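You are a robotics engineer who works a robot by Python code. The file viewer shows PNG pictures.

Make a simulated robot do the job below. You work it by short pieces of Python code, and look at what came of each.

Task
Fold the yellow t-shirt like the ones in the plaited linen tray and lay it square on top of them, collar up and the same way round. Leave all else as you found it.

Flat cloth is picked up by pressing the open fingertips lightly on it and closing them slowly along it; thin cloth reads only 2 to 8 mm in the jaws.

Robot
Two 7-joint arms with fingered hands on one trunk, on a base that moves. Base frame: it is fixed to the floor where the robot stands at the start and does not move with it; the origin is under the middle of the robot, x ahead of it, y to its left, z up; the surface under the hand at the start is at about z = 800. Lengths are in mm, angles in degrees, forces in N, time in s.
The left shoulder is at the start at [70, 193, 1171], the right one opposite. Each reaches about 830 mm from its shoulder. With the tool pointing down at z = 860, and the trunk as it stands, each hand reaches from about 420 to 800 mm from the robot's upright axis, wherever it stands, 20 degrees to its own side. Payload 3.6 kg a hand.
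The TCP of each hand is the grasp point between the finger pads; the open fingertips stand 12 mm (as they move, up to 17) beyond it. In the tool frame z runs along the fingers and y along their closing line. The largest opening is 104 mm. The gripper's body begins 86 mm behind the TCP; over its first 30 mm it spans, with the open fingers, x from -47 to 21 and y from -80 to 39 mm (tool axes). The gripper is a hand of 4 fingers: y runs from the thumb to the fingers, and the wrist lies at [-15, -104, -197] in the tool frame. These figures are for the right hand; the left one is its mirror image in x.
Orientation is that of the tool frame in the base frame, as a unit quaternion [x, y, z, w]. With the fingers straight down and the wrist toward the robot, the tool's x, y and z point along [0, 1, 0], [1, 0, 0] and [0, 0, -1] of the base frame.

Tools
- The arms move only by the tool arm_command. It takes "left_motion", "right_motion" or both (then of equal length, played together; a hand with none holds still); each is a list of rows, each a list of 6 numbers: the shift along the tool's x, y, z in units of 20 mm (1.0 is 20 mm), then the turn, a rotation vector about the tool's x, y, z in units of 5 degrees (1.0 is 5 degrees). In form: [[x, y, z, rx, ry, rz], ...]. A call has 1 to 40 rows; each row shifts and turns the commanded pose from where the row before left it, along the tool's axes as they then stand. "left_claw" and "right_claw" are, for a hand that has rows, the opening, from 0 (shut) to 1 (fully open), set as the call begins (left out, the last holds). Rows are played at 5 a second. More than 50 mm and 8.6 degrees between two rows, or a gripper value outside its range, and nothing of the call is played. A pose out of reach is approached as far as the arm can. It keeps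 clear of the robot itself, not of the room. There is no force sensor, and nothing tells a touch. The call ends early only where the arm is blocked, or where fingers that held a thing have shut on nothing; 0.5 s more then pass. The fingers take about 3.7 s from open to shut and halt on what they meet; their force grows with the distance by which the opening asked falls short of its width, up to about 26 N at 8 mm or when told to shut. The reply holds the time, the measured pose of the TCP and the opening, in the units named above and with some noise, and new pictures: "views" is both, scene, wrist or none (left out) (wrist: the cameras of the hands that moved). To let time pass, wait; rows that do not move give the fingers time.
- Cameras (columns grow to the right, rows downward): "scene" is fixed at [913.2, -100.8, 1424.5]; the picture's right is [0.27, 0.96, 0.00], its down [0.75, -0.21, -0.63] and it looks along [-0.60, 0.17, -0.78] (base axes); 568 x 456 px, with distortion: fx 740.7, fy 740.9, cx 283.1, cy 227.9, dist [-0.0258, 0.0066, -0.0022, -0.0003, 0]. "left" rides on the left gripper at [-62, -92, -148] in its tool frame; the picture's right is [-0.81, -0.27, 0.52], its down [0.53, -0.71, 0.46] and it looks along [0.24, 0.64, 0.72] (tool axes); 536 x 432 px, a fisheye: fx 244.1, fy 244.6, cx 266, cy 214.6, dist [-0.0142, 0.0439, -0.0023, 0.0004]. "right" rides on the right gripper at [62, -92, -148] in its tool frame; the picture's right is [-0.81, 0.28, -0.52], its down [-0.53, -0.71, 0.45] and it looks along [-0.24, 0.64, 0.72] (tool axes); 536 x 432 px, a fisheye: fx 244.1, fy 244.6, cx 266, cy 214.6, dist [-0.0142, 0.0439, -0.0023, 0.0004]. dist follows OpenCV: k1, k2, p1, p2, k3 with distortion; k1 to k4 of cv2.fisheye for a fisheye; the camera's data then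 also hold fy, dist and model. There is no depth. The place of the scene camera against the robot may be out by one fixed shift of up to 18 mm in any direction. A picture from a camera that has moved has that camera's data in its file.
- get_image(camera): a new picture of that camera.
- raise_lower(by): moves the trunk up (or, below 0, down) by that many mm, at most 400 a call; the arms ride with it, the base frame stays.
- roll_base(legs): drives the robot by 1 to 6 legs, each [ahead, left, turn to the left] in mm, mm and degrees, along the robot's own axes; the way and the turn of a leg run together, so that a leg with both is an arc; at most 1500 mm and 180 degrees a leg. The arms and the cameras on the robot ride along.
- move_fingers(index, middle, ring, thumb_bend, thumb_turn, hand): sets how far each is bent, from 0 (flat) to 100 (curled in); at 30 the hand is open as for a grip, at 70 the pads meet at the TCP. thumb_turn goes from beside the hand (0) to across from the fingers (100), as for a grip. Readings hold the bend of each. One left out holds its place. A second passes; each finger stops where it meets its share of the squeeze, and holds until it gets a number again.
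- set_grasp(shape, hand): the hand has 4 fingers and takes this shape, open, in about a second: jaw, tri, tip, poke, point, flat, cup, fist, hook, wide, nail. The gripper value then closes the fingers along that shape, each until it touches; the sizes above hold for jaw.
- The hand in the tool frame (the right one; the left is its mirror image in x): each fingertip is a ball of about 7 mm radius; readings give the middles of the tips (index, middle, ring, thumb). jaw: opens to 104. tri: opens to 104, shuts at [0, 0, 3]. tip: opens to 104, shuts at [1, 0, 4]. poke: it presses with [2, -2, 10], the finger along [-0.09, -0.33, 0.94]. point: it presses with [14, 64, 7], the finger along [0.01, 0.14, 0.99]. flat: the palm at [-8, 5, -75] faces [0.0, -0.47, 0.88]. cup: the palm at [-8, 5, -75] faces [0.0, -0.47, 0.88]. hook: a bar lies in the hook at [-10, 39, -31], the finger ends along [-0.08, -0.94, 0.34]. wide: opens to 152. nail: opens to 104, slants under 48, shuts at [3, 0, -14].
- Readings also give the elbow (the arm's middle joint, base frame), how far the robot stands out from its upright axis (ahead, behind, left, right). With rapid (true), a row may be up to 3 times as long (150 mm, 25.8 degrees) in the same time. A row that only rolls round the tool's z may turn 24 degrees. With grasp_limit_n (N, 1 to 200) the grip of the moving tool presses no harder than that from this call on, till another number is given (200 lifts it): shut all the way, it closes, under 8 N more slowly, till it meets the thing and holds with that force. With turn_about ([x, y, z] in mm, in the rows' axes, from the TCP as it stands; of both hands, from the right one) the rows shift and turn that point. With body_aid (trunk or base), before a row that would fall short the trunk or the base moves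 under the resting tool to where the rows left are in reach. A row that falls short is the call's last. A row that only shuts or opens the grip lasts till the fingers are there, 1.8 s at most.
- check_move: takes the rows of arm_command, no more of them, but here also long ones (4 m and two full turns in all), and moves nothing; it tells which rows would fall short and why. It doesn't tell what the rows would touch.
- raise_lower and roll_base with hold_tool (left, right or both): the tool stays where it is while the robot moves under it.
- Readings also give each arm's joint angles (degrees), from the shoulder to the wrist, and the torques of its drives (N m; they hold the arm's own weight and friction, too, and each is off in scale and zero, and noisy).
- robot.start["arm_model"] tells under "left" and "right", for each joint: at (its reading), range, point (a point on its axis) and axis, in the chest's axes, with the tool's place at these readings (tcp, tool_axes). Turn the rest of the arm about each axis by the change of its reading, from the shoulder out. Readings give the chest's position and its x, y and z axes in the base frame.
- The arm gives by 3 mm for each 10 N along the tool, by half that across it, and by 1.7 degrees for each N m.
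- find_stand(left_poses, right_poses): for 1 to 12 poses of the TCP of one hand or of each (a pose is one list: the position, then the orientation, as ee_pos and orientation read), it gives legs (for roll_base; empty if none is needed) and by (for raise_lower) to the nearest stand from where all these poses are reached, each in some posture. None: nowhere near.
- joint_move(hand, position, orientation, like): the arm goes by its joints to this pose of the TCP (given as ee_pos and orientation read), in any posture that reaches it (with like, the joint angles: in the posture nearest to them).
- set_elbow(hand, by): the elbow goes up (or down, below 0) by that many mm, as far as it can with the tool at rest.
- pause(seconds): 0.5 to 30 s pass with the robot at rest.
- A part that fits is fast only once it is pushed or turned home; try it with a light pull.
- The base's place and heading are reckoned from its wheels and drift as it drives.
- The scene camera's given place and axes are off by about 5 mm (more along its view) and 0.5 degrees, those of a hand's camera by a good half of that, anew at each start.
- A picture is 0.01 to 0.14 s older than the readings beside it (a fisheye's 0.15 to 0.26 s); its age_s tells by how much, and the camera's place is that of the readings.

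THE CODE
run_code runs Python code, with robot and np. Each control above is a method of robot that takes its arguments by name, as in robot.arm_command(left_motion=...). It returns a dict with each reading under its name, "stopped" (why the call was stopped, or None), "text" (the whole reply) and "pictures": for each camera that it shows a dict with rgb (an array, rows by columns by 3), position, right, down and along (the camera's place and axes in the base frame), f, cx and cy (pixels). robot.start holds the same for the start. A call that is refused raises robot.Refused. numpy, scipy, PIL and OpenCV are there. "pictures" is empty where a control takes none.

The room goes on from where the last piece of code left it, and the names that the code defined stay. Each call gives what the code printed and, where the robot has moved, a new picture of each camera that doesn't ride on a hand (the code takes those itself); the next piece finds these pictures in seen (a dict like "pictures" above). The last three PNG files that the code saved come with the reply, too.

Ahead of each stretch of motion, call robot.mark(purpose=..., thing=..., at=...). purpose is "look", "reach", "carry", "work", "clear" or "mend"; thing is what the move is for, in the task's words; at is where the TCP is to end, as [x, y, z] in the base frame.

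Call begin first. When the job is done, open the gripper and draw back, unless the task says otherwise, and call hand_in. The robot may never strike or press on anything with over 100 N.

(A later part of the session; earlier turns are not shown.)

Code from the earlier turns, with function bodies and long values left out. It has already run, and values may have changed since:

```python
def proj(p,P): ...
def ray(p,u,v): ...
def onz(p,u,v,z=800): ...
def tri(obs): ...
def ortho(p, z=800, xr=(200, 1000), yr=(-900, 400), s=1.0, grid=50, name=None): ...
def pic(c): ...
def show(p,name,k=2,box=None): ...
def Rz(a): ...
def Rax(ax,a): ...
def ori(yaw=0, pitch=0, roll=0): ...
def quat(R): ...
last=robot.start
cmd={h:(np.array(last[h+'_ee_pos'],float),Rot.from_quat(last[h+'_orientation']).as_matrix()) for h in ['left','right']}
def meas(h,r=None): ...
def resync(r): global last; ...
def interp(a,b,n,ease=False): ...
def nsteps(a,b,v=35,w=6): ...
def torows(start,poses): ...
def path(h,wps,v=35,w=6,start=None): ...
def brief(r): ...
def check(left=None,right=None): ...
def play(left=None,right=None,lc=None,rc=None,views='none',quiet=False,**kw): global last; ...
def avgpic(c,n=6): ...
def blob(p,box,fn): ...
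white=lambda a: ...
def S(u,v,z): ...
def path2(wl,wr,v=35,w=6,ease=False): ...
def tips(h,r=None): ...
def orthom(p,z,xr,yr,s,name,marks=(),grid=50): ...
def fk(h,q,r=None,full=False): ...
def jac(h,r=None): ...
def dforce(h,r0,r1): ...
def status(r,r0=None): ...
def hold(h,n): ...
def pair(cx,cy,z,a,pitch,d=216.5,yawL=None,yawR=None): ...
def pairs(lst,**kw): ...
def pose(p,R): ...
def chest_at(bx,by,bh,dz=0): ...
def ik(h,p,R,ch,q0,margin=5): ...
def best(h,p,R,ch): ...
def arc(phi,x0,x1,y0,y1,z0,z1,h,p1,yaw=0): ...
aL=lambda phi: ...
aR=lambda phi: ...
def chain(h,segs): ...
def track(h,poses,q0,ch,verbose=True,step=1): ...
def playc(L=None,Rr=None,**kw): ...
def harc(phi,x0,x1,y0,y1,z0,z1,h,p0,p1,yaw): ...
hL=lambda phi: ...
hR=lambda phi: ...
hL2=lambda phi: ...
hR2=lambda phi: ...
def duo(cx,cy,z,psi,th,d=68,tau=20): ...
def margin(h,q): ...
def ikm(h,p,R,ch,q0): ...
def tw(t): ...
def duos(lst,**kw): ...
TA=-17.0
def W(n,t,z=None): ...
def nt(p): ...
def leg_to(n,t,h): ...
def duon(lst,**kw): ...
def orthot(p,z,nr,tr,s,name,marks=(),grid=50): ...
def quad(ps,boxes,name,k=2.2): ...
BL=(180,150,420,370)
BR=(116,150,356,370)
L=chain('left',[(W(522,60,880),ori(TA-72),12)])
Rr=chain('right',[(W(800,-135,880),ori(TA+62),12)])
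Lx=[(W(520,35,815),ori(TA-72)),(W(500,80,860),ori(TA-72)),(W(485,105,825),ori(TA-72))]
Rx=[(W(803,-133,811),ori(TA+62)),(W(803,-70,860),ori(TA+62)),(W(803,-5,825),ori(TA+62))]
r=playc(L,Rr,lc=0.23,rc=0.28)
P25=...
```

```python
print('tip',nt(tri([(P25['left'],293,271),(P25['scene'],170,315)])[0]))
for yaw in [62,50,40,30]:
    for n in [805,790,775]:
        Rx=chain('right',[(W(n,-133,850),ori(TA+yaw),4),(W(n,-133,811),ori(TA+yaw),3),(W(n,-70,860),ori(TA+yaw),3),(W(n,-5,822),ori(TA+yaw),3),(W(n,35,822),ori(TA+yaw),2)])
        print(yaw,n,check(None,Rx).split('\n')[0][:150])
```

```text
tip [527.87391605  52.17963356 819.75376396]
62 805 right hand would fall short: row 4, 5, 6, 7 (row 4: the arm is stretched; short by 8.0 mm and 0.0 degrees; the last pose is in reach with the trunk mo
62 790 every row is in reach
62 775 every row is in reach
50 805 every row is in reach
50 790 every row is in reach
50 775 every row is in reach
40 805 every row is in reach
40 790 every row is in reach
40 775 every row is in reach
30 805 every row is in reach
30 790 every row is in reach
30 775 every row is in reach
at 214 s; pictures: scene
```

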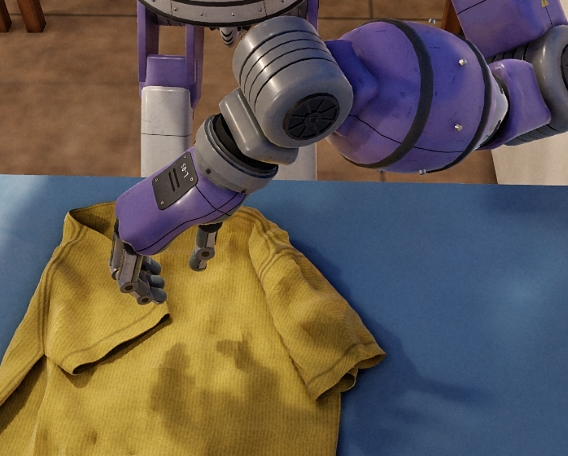

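```python
L=chain('left',[(W(521,25,845),ori(TA-52),4),(W(521,24,822),ori(TA-50),2),(W(521,24,813.5),ori(TA-50,1.5),2)])
Rr=chain('right',[(W(803,-135,848),ori(TA+52),4),(W(803,-135,822),ori(TA+50),2),(W(803,-135,811),ori(TA+50,1),2)])
r=playc(L,Rr,quiet=True);status(last)
Pa={c:pic(c) for c in ['left','right']}
L=chain('left',[(W(523,22,813.5),ori(TA-50,1.5),4),(W(523,22,813.5),ori(TA-50,1.5),3)]);Rr=chain('right',[(W(807,-130,811),ori(TA+50,1),4),(W(807,-130,811),ori(TA+50,1),3)])
r=playc(L,Rr,lc=0,rc=0,quiet=True);status(last)
robot.mark(purpose='work',thing='yellow t-shirt, fold the right side in',at=W(807,-7,824).round().tolist())
L=chain('left',[(W(522,26,835),ori(TA-50,1.5),2),(W(515,45,850),ori(TA-52,5),3)]);Rr=chain('right',[(W(807,-126,835),ori(TA+50,0),2),(W(807,-100,860),ori(TA+50,0),3)])
r=playc(L,Rr)
Pb={c:pic(c) for c in ['left','right']}
quad([Pa['left'],Pa['right'],Pb['left'],Pb['right']],[BL,BR,BL,BR],'a.png')
```

```text
left [ 505.6 -129.4  814.7] err [ 0.3 -0.   1.2] open 23.6 tipz [811.4 811.1 815.2 810.9] F 
  right [ 729.8 -363.7  812.8] err [1.4 0.2 1.8] open 28.1 tipz [809.1 809.6 813.6 809.8] F 
  left [ 507.1 -131.9  814.8] err [ 0.5 -0.   1.3] open 0.0 tipz [810.7 811.7 814.8 810.1] F 
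  right [ 734.9 -360.4  813.3] err [ 1.2 -0.1  2.3] open 0.0 tipz [809.1 808.9 813.5 808.9] F 
t=219.6 stopped=None
 left: [ 506.6 -107.7  849.9] err=[ 0.9 -0.2 -0.1] ang=0.3 open=0.0 elbow=[426.0, 272.1, 925.0] q=[54.1, 28.4, -48.7, 127.3, 34.2, -76.4, 12.7]
 right: [ 742.8 -332.1  859.2] err=[ 0.3 -0.5 -0.8] ang=0.3 open=0.0 elbow=[381.0, -367.0, 1111.0] q=[105.7, 25.8, -88.3, 41.6, 111.0, -50.5, -45.1]
 base=[127.1, 31.6, -17.1] chest=[178.1, 11.3, 1181.4]
at 220 s; pictures: scene, a.png
```

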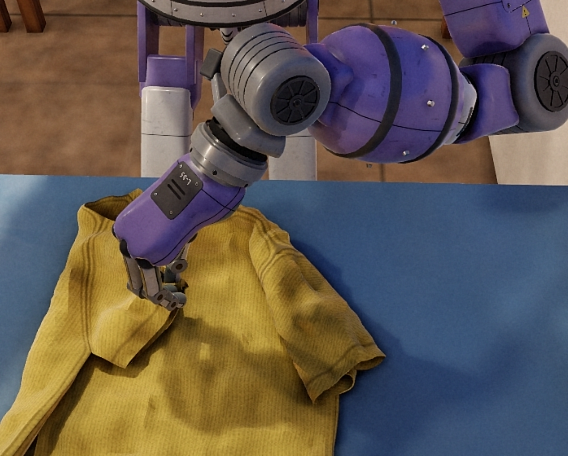

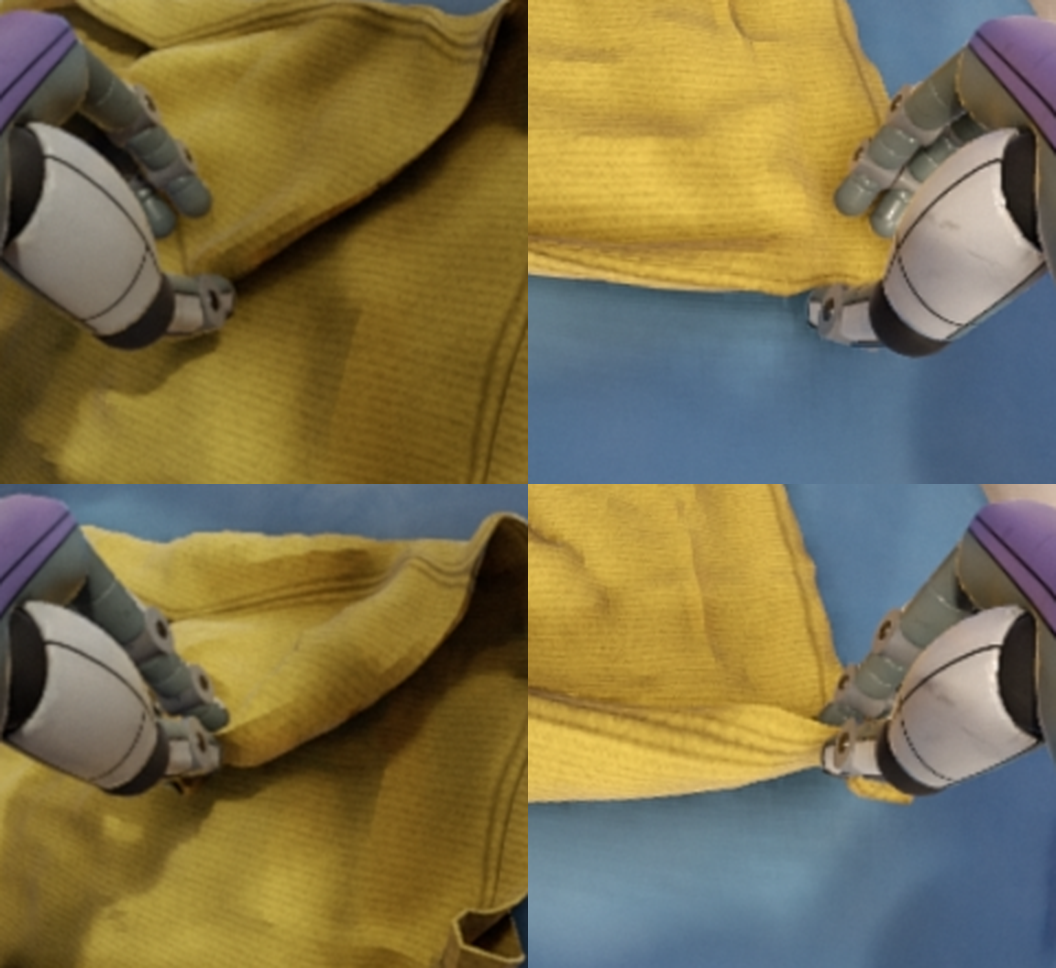

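```python
import inspect
print({h:(np.round(nt(cmd[h][0]),1)) for h in cmd})
```

```text
{'left': array([515.,  45., 850.]), 'right': array([ 807., -100.,  860.])}
at 220 s; pictures: none, as the robot has not moved
```

```python
ps=pic('scene');pl=avgpic('left',3);pr=avgpic('right',3)
show(ps,'a.png',2)
show(pl,'b.png',2)
show(pr,'c.png',2)
print(last.keys())
```

```text
dict_keys(['stopped', 'text', 't', 'left_ee_pos', 'left_orientation', 'left_opening', 'left_shape', 'left_bend', 'left_fingertips', 'left_joint angles', 'left_joint torques', 'left_elbow', 'right_ee_pos', 'right_orientation', 'right_opening', 'right_shape', 'right_bend', 'right_fingertips', 'right_joint angles', 'right_joint torques', 'right_elbow', "left joints allow a turn about the tool's z of", "right joints allow a turn about the tool's z of", 'trunk travel left (down, up)', 'robot x, y, heading', 'stands out', 'chest position', 'chest axes', 'pictures'])
at 220 s; pictures: a.png, b.png, c.png
```

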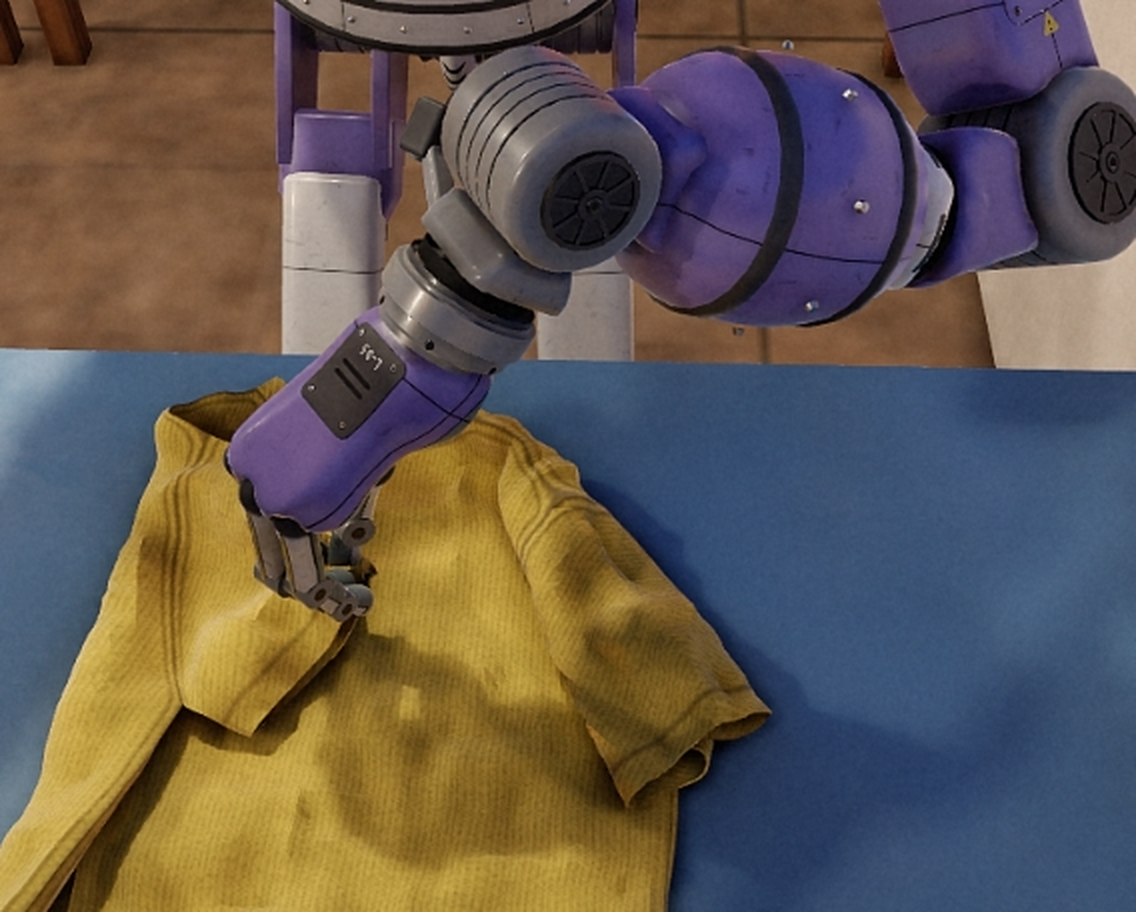

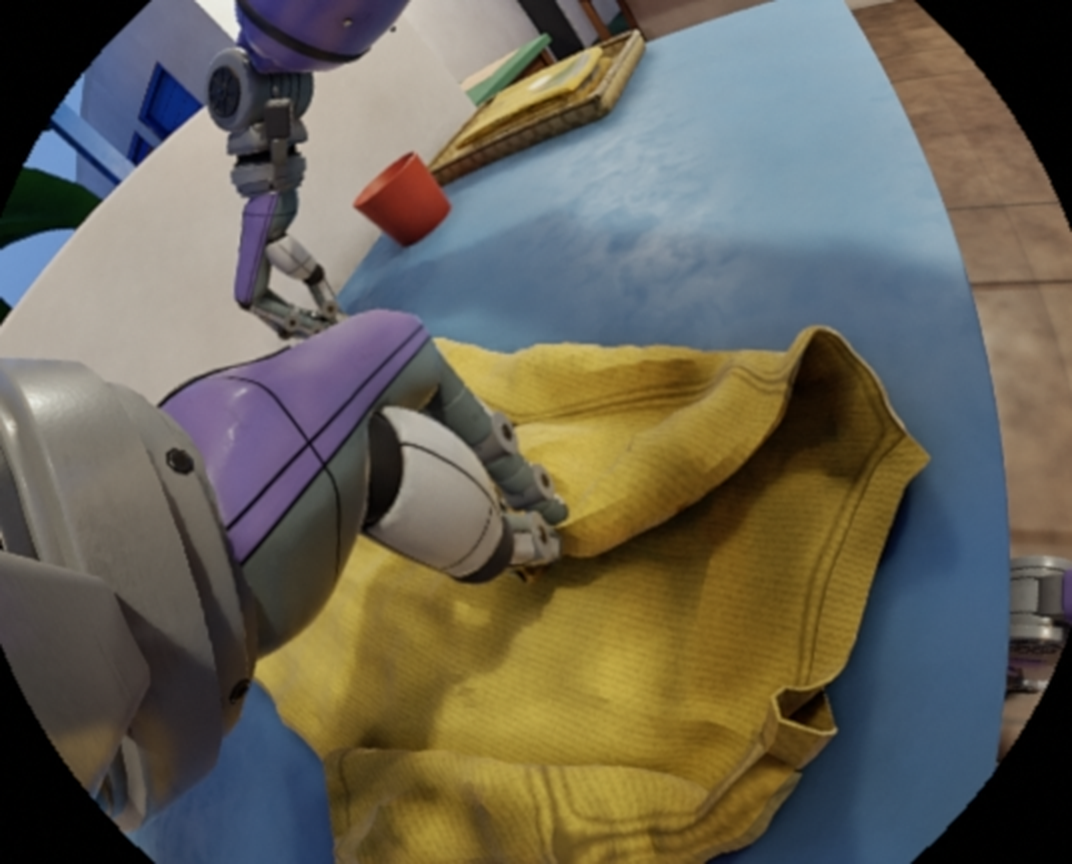

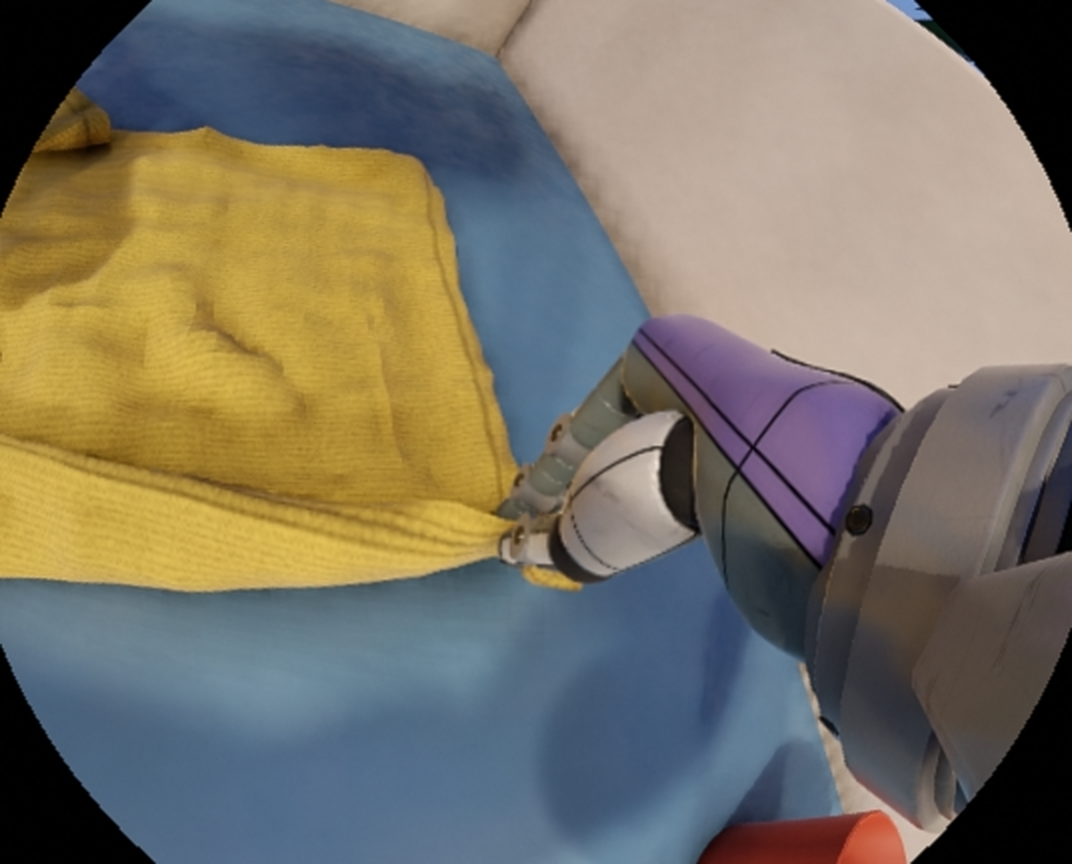

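```python
orthot(ps,805,(320,700),(-200,300),2,'a.png')
orthot(pl,805,(320,900),(-200,300),1.7,'b.png')
orthot(pr,805,(500,950),(-200,300),2,'c.png')
```

```text
at 220 s; pictures: a.png, b.png, c.png
```

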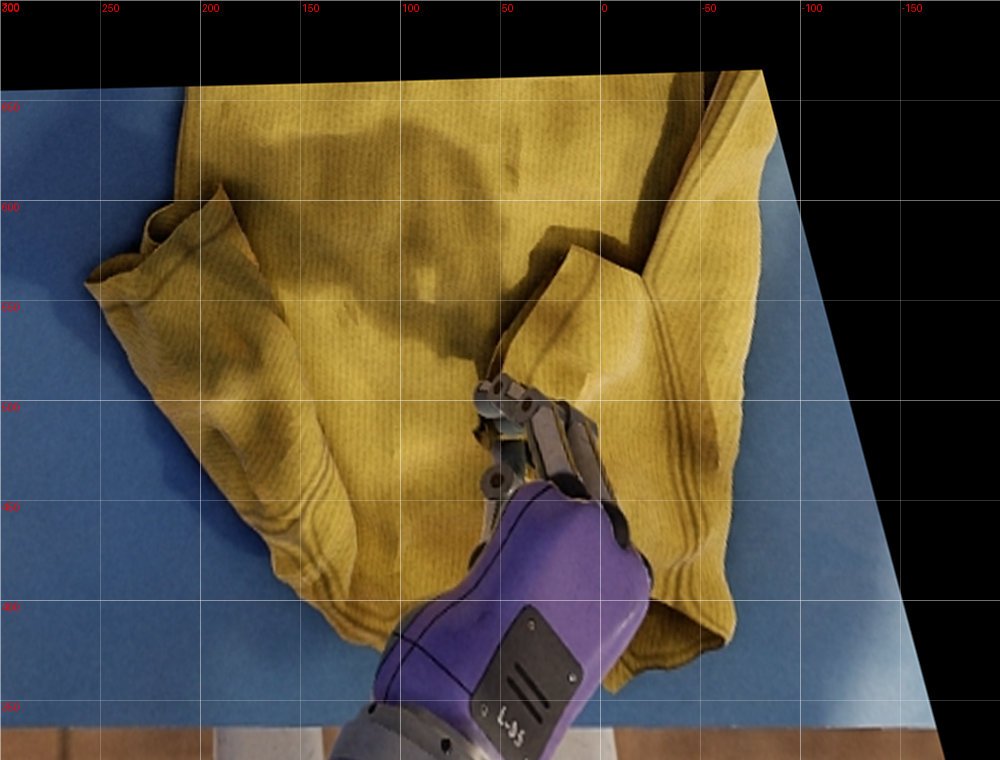

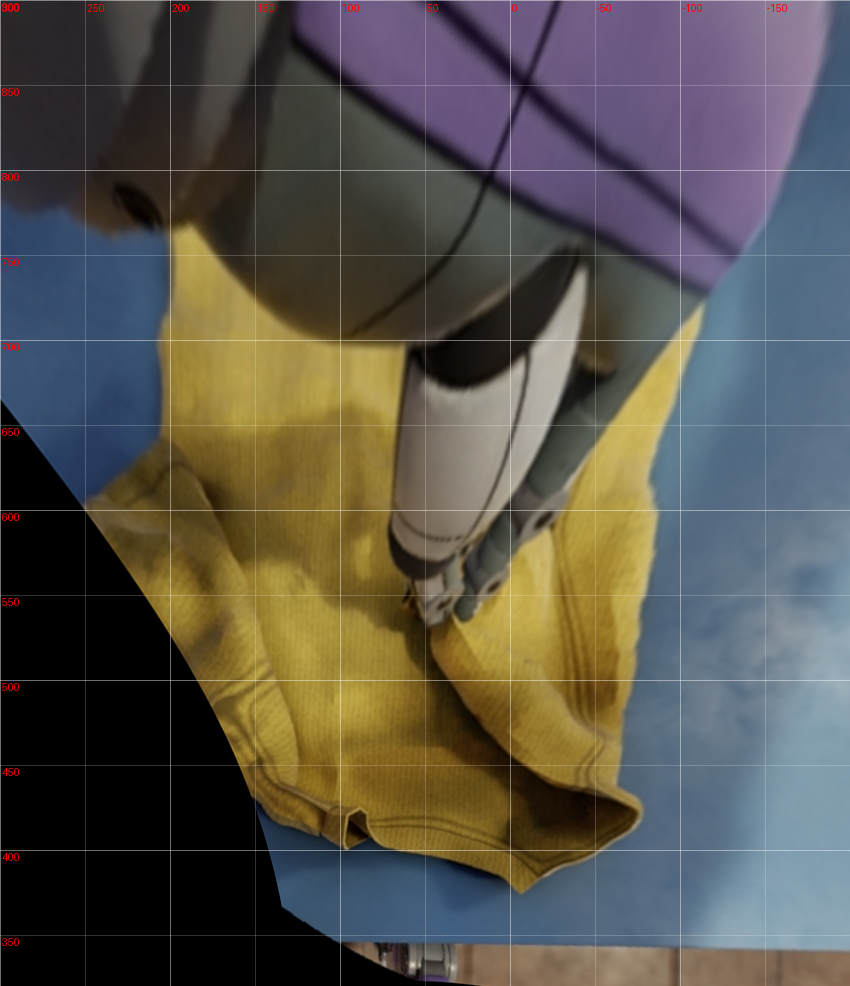

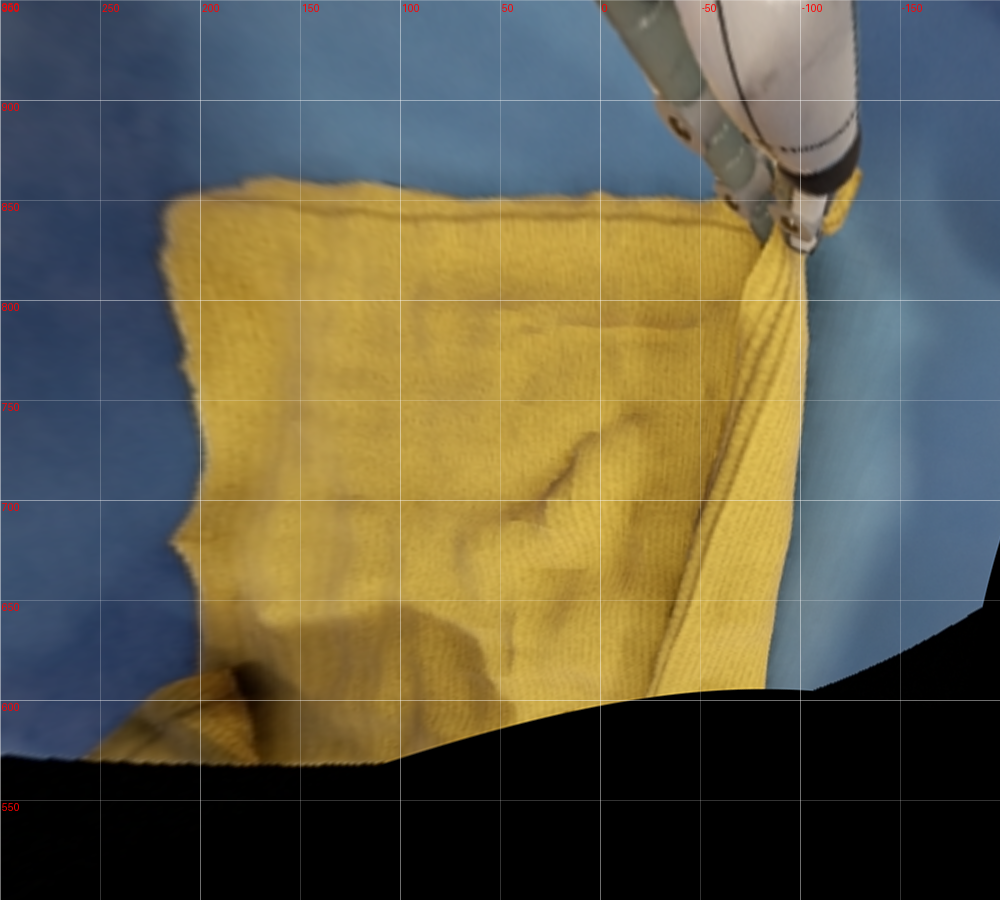

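```python
robot.mark(purpose='work',thing='yellow t-shirt: fold the right side in',at=W(807,-7,826).tolist())
RL=cmd['left'][1];RR=cmd['right'][1]
L=chain('left',[(W(513,60,846),RL,3),(W(512,72,838),RL,2),(W(510,80,828),RL,2)])
Rr=chain('right',[(W(807,-58,862),RR,3),(W(807,-26,846),RR,2),(W(807,-10,828),RR,2)])
r=playc(L,Rr)
ps=pic('scene');pl=avgpic('left',3);pr=avgpic('right',3)
orthot(ps,808,(320,700),(-200,300),2,'a.png')
orthot(pl,808,(320,900),(-200,300),1.7,'b.png')
orthot(pr,808,(500,950),(-200,300),2,'c.png')
```

```text
t=221.4 stopped=None
 left: [511.8 -72.2 828.3] err=[0.7 0.4 0.3] ang=0.5 open=0.0 elbow=[411.0, 313.0, 932.0] q=[49.4, 35.4, -46.4, 128.3, 36.5, -70.0, 9.6]
 right: [ 769.1 -245.8  827.7] err=[ 0.3 -0.3 -0.3] ang=0.3 open=0.0 elbow=[408.0, -317.0, 1093.0] q=[102.9, 15.2, -88.7, 37.8, 105.4, -45.3, -37.8]
 base=[127.1, 31.6, -17.1] chest=[178.1, 11.6, 1181.4]
at 222 s; pictures: scene, a.png, b.png, c.png
```

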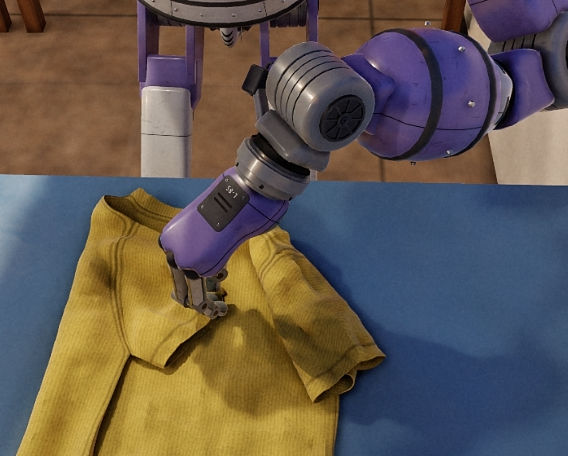

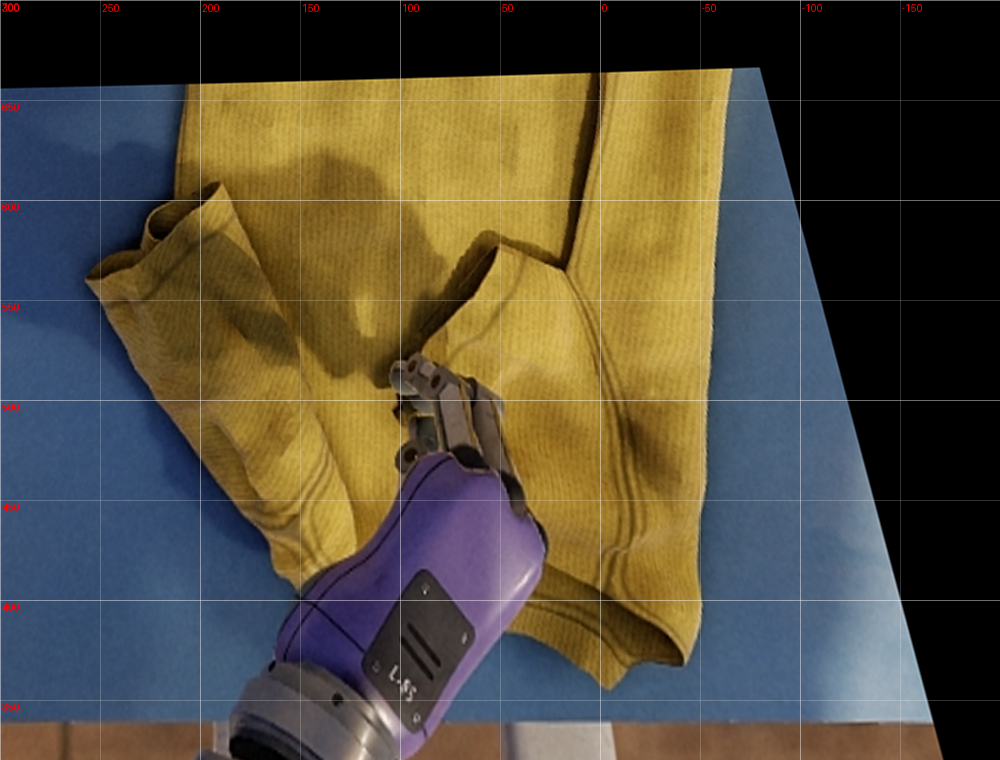

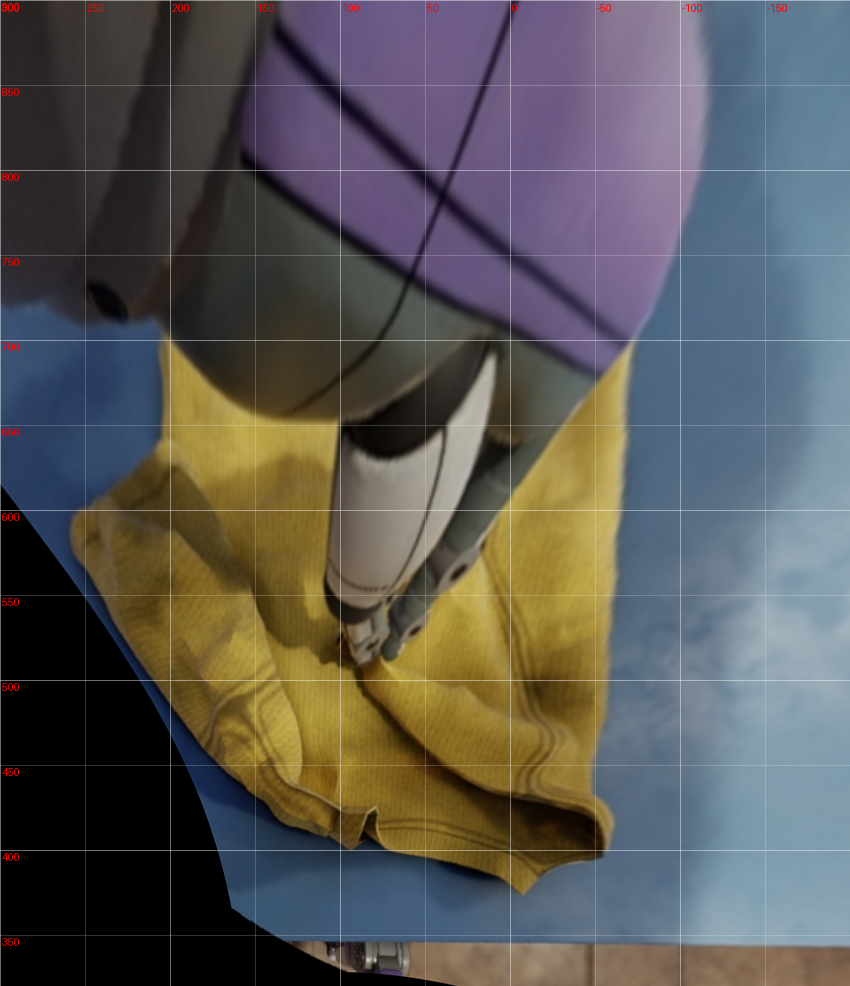

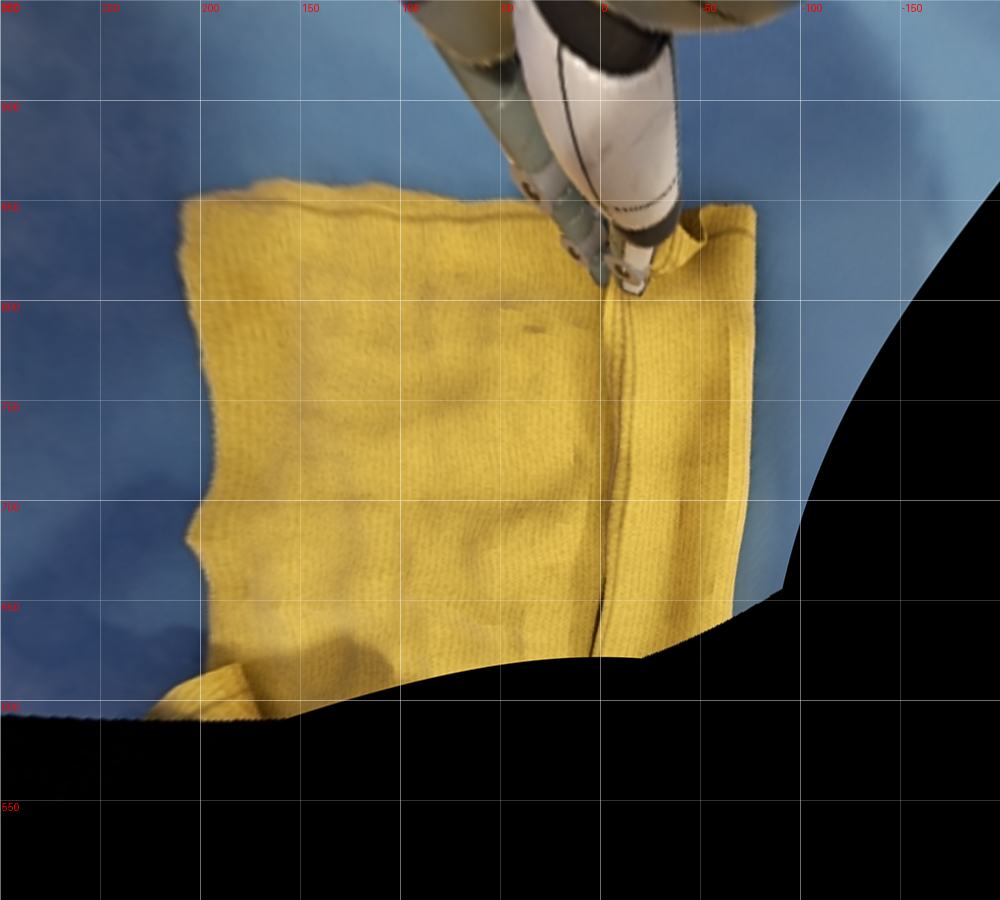

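```python
RL=cmd['left'][1];RR=cmd['right'][1]
L=chain('left',[(W(510,80,826),RL,2)])
Rr=chain('right',[(W(807,6,824),RR,2)])
r=playc(L,Rr,quiet=True)
robot.mark(purpose='clear',thing='yellow t-shirt: let go of the right flap',at=W(815,60,870).tolist())
L=chain('left',[(W(510,80,826),RL,3),(W(520,104,828),RL,2),(W(525,118,850),RL,2),(W(540,130,900),RL,2)])
Rr=chain('right',[(W(807,6,824),RR,3),(W(816,32,826),RR,2),(W(822,58,832),RR,2),(W(810,65,880),RR,2)])
print(check(L,Rr))
r=playc(L,Rr,lc=0.25,rc=0.25)
ps=pic('scene');pl=avgpic('left',3);pr=avgpic('right',3)
orthot(ps,808,(320,700),(-200,300),2,'a.png')
orthot(pl,808,(320,900),(-200,300),1.7,'b.png')
orthot(pr,808,(500,950),(-200,300),2,'c.png')
```

```text
right hand would fall short: row 7 (row 7: the arm is stretched; short by 14.0 mm and 0.0 degrees; another posture of the arm reaches the last pose; with body_aid the robot looks for a place from which the rows are in reach)
left fingertips at the last pose, as now bent (base frame): [[549.0, -38.0, 896.0], [568.0, -30.0, 897.0], [580.0, -24.0, 900.0], [553.0, -26.0, 897.0]]
right fingertips at the last pose, as now bent (base frame): [[794.0, -168.0, 875.0], [802.0, -182.0, 875.0], [809.0, -198.0, 879.0], [788.0, -179.0, 875.0]]
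NOT PLAYED: right hand would fall short: row 7 (row 7: the arm is stretched; short by 14.0 mm and 0.0 degrees; another posture of the arm reaches the last pose; with body_aid the robot looks for a place from which the rows are in reach)
left fingertips at the last pose, as now bent (base frame): [[549.0, -38.0, 896.0], [568.0, -30.0, 897.0], [580.0, -24.0, 900.0], [553.0, -26.0, 897.0]]
right fingertips at the last pose, as now bent (base frame): [[794.0, -168.0, 875.0], [802.0, -182.0, 875.0], [809.0, -198.0, 879.0], [788.0, -179.0, 875.0]]
at 222 s; pictures: scene, a.png, b.png, c.png
```

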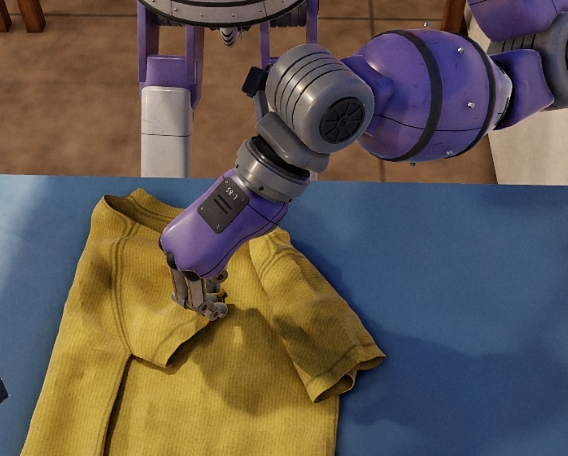

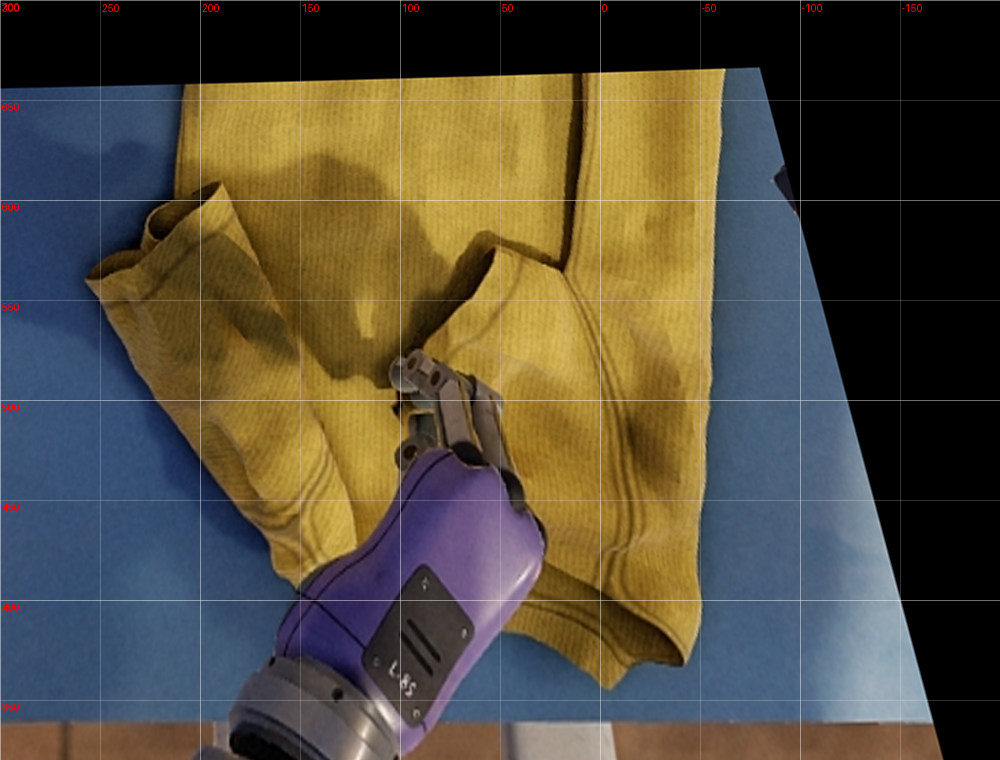

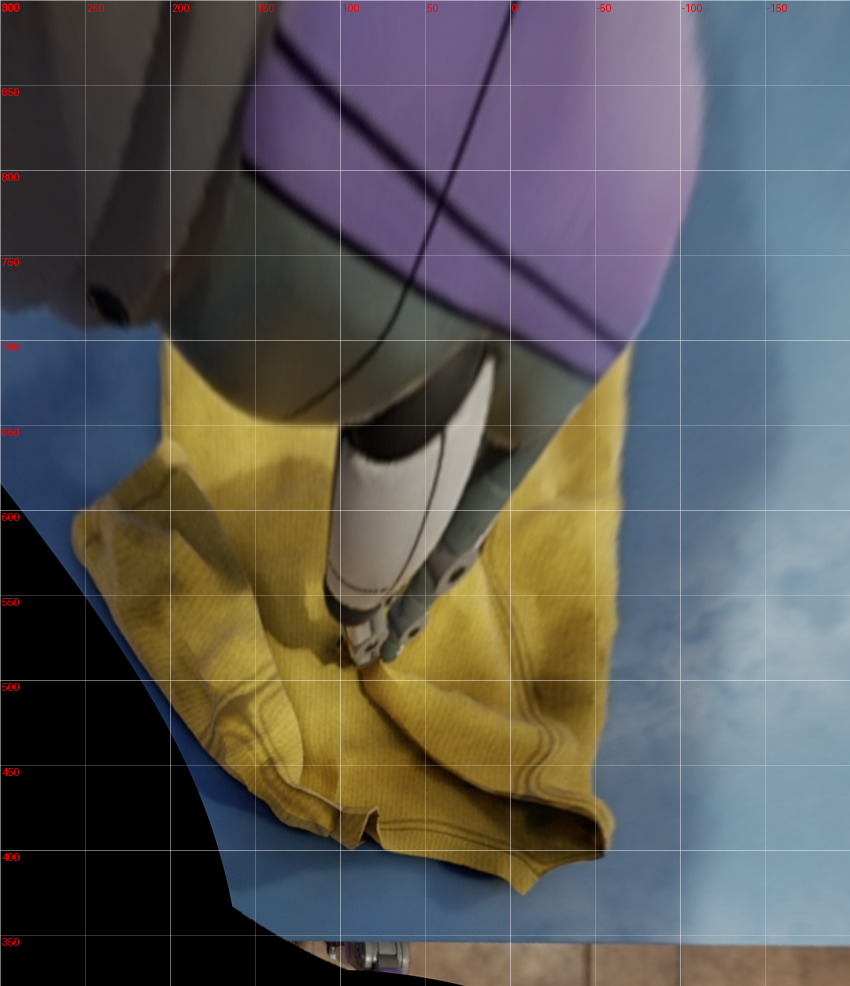

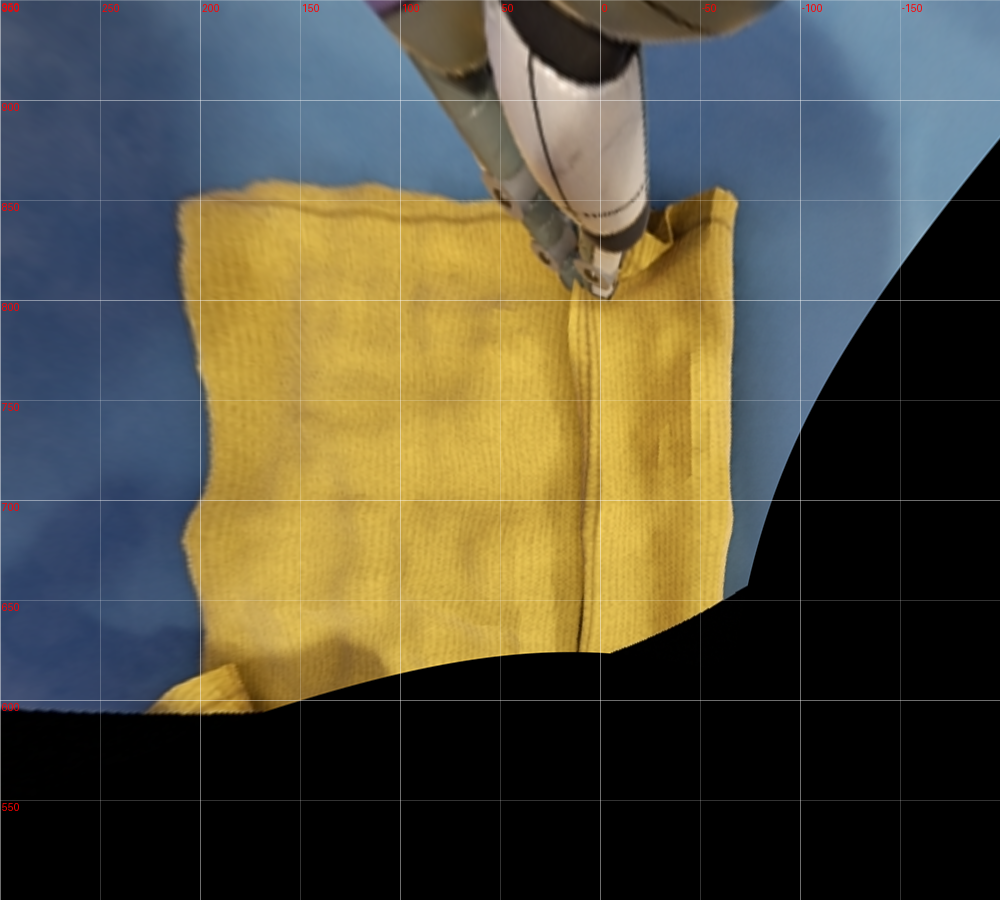

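```python
print({h:(np.round(nt(cmd[h][0]),1)) for h in cmd}, last['t'], last['left_opening'], last['right_opening'])
RL=cmd['left'][1];RR=cmd['right'][1]
L=chain('left',[(W(510,80,826),RL,3),(W(520,104,828),RL,2),(W(525,118,850),RL,2),(W(540,130,900),RL,2)])
Rr=chain('right',[(W(807,6,824),RR,3),(W(815,30,827),ori(TA+44,5),2),(W(821,54,833),ori(TA+38,10),2),(W(805,60,885),ori(TA+38,10),2)])
print(check(L,Rr))
```

```text
{'left': array([510.,  80., 826.]), 'right': array([807.,   6., 824.])} 222.3 0.0 0.0
every row is in reach
left fingertips at the last pose, as now bent (base frame): [[549.0, -38.0, 896.0], [568.0, -30.0, 897.0], [580.0, -24.0, 900.0], [553.0, -26.0, 897.0]]
right fingertips at the last pose, as now bent (base frame): [[790.0, -171.0, 881.0], [795.0, -187.0, 881.0], [798.0, -204.0, 884.0], [782.0, -181.0, 879.0]]
at 222 s; pictures: scene
```

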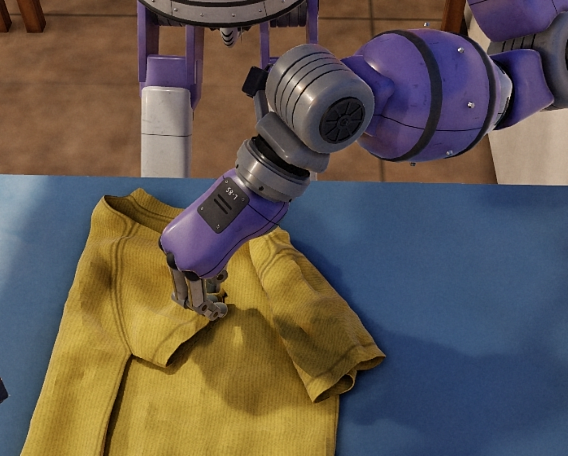

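```python
robot.mark(purpose='clear',thing='yellow t-shirt: let go of the right flap',at=W(805,60,885).tolist())
r=playc(L,Rr,lc=0.25,rc=0.25)
ps=pic('scene');pl=avgpic('left',3);pr=avgpic('right',3)
orthot(ps,808,(320,700),(-200,300),2,'a.png')
orthot(pl,808,(320,900),(-200,300),1.7,'b.png')
orthot(pr,808,(500,950),(-200,300),2,'c.png')
```

```text
t=225.3 stopped=None
 left: [555.2 -32.7 900.2] err=[0.8 0.9 0.2] ang=0.4 open=27.4 elbow=[445.0, 339.0, 975.0] q=[58.1, 42.8, -37.9, 130.1, 53.6, -74.5, 7.7]
 right: [ 787.9 -178.8  884.4] err=[ 0.5 -0.8 -0.6] ang=0.2 open=26.2 elbow=[406.0, -339.0, 1147.0] q=[114.8, 19.0, -108.0, 63.0, 87.2, -25.1, 11.9]
 base=[127.1, 31.6, -17.1] chest=[178.1, 11.4, 1181.4]
at 225 s; pictures: scene, a.png, b.png, c.png
```

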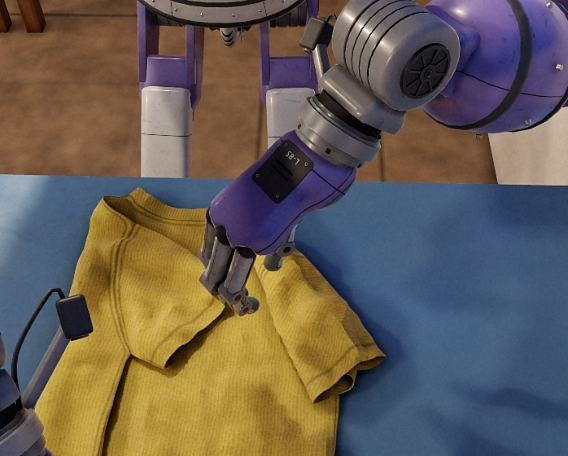

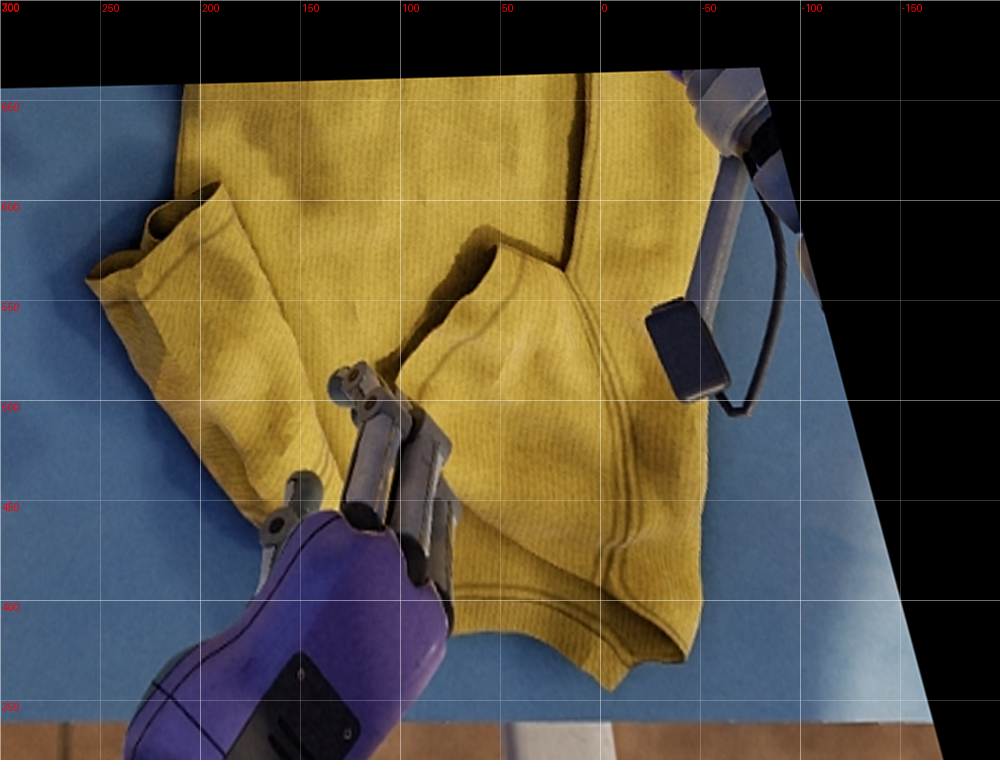

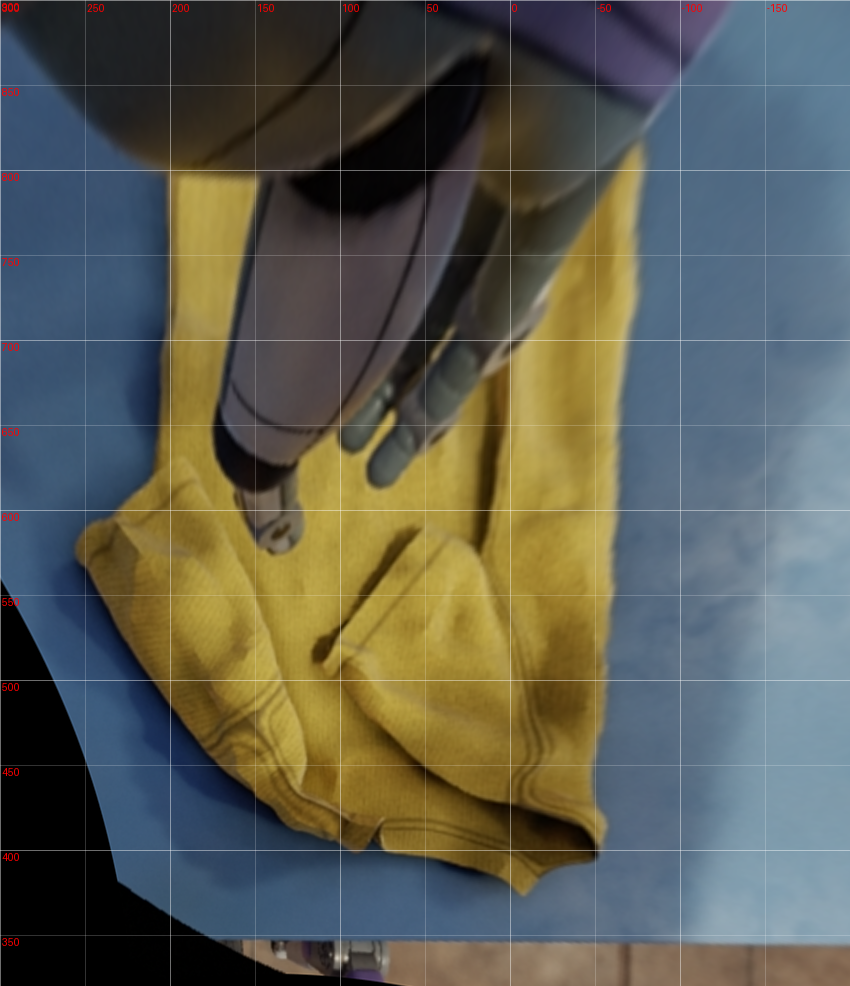

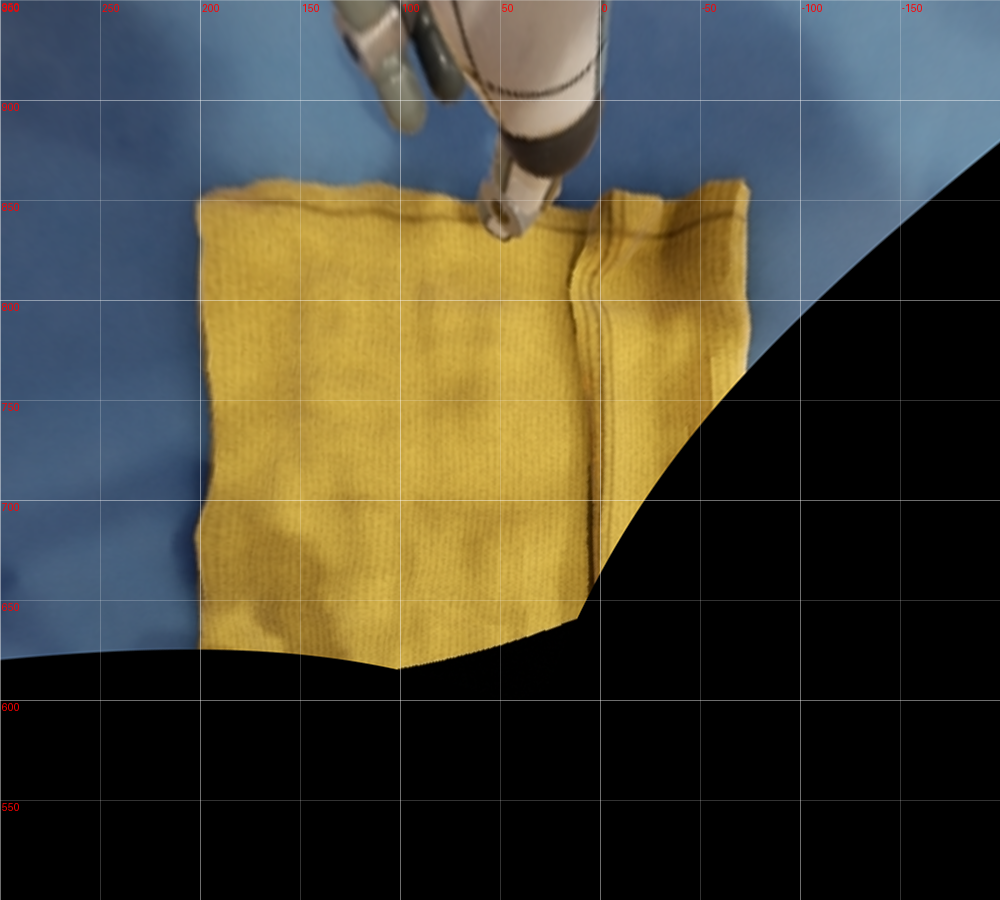

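```python
L=chain('left',[(W(650,255,900),ori(TA-45,5),5),(W(770,230,885),ori(TA-48,2),4),(W(803,192,852),ori(TA-50,0),3)])
Rr=chain('right',[(W(670,10,895),ori(TA+48,6),5),(W(595,85,885),ori(TA+66,3),4),(W(583,180,855),ori(TA+78,0),3)])
print(check(L,Rr))
for y in [70,80,90]:
    print(y,check(L+chain_from if False else None,None) if False else '')
```

```text
every row is in reach
left fingertips at the last pose, as now bent (base frame): [[827.0, -72.0, 848.0], [843.0, -65.0, 848.0], [858.0, -59.0, 852.0], [816.0, -32.0, 849.0]]
right fingertips at the last pose, as now bent (base frame): [[616.0, 22.0, 850.0], [630.0, 13.0, 850.0], [645.0, 6.0, 854.0], [601.0, -17.0, 851.0]]
70 
80 
90
at 225 s; pictures: scene
```

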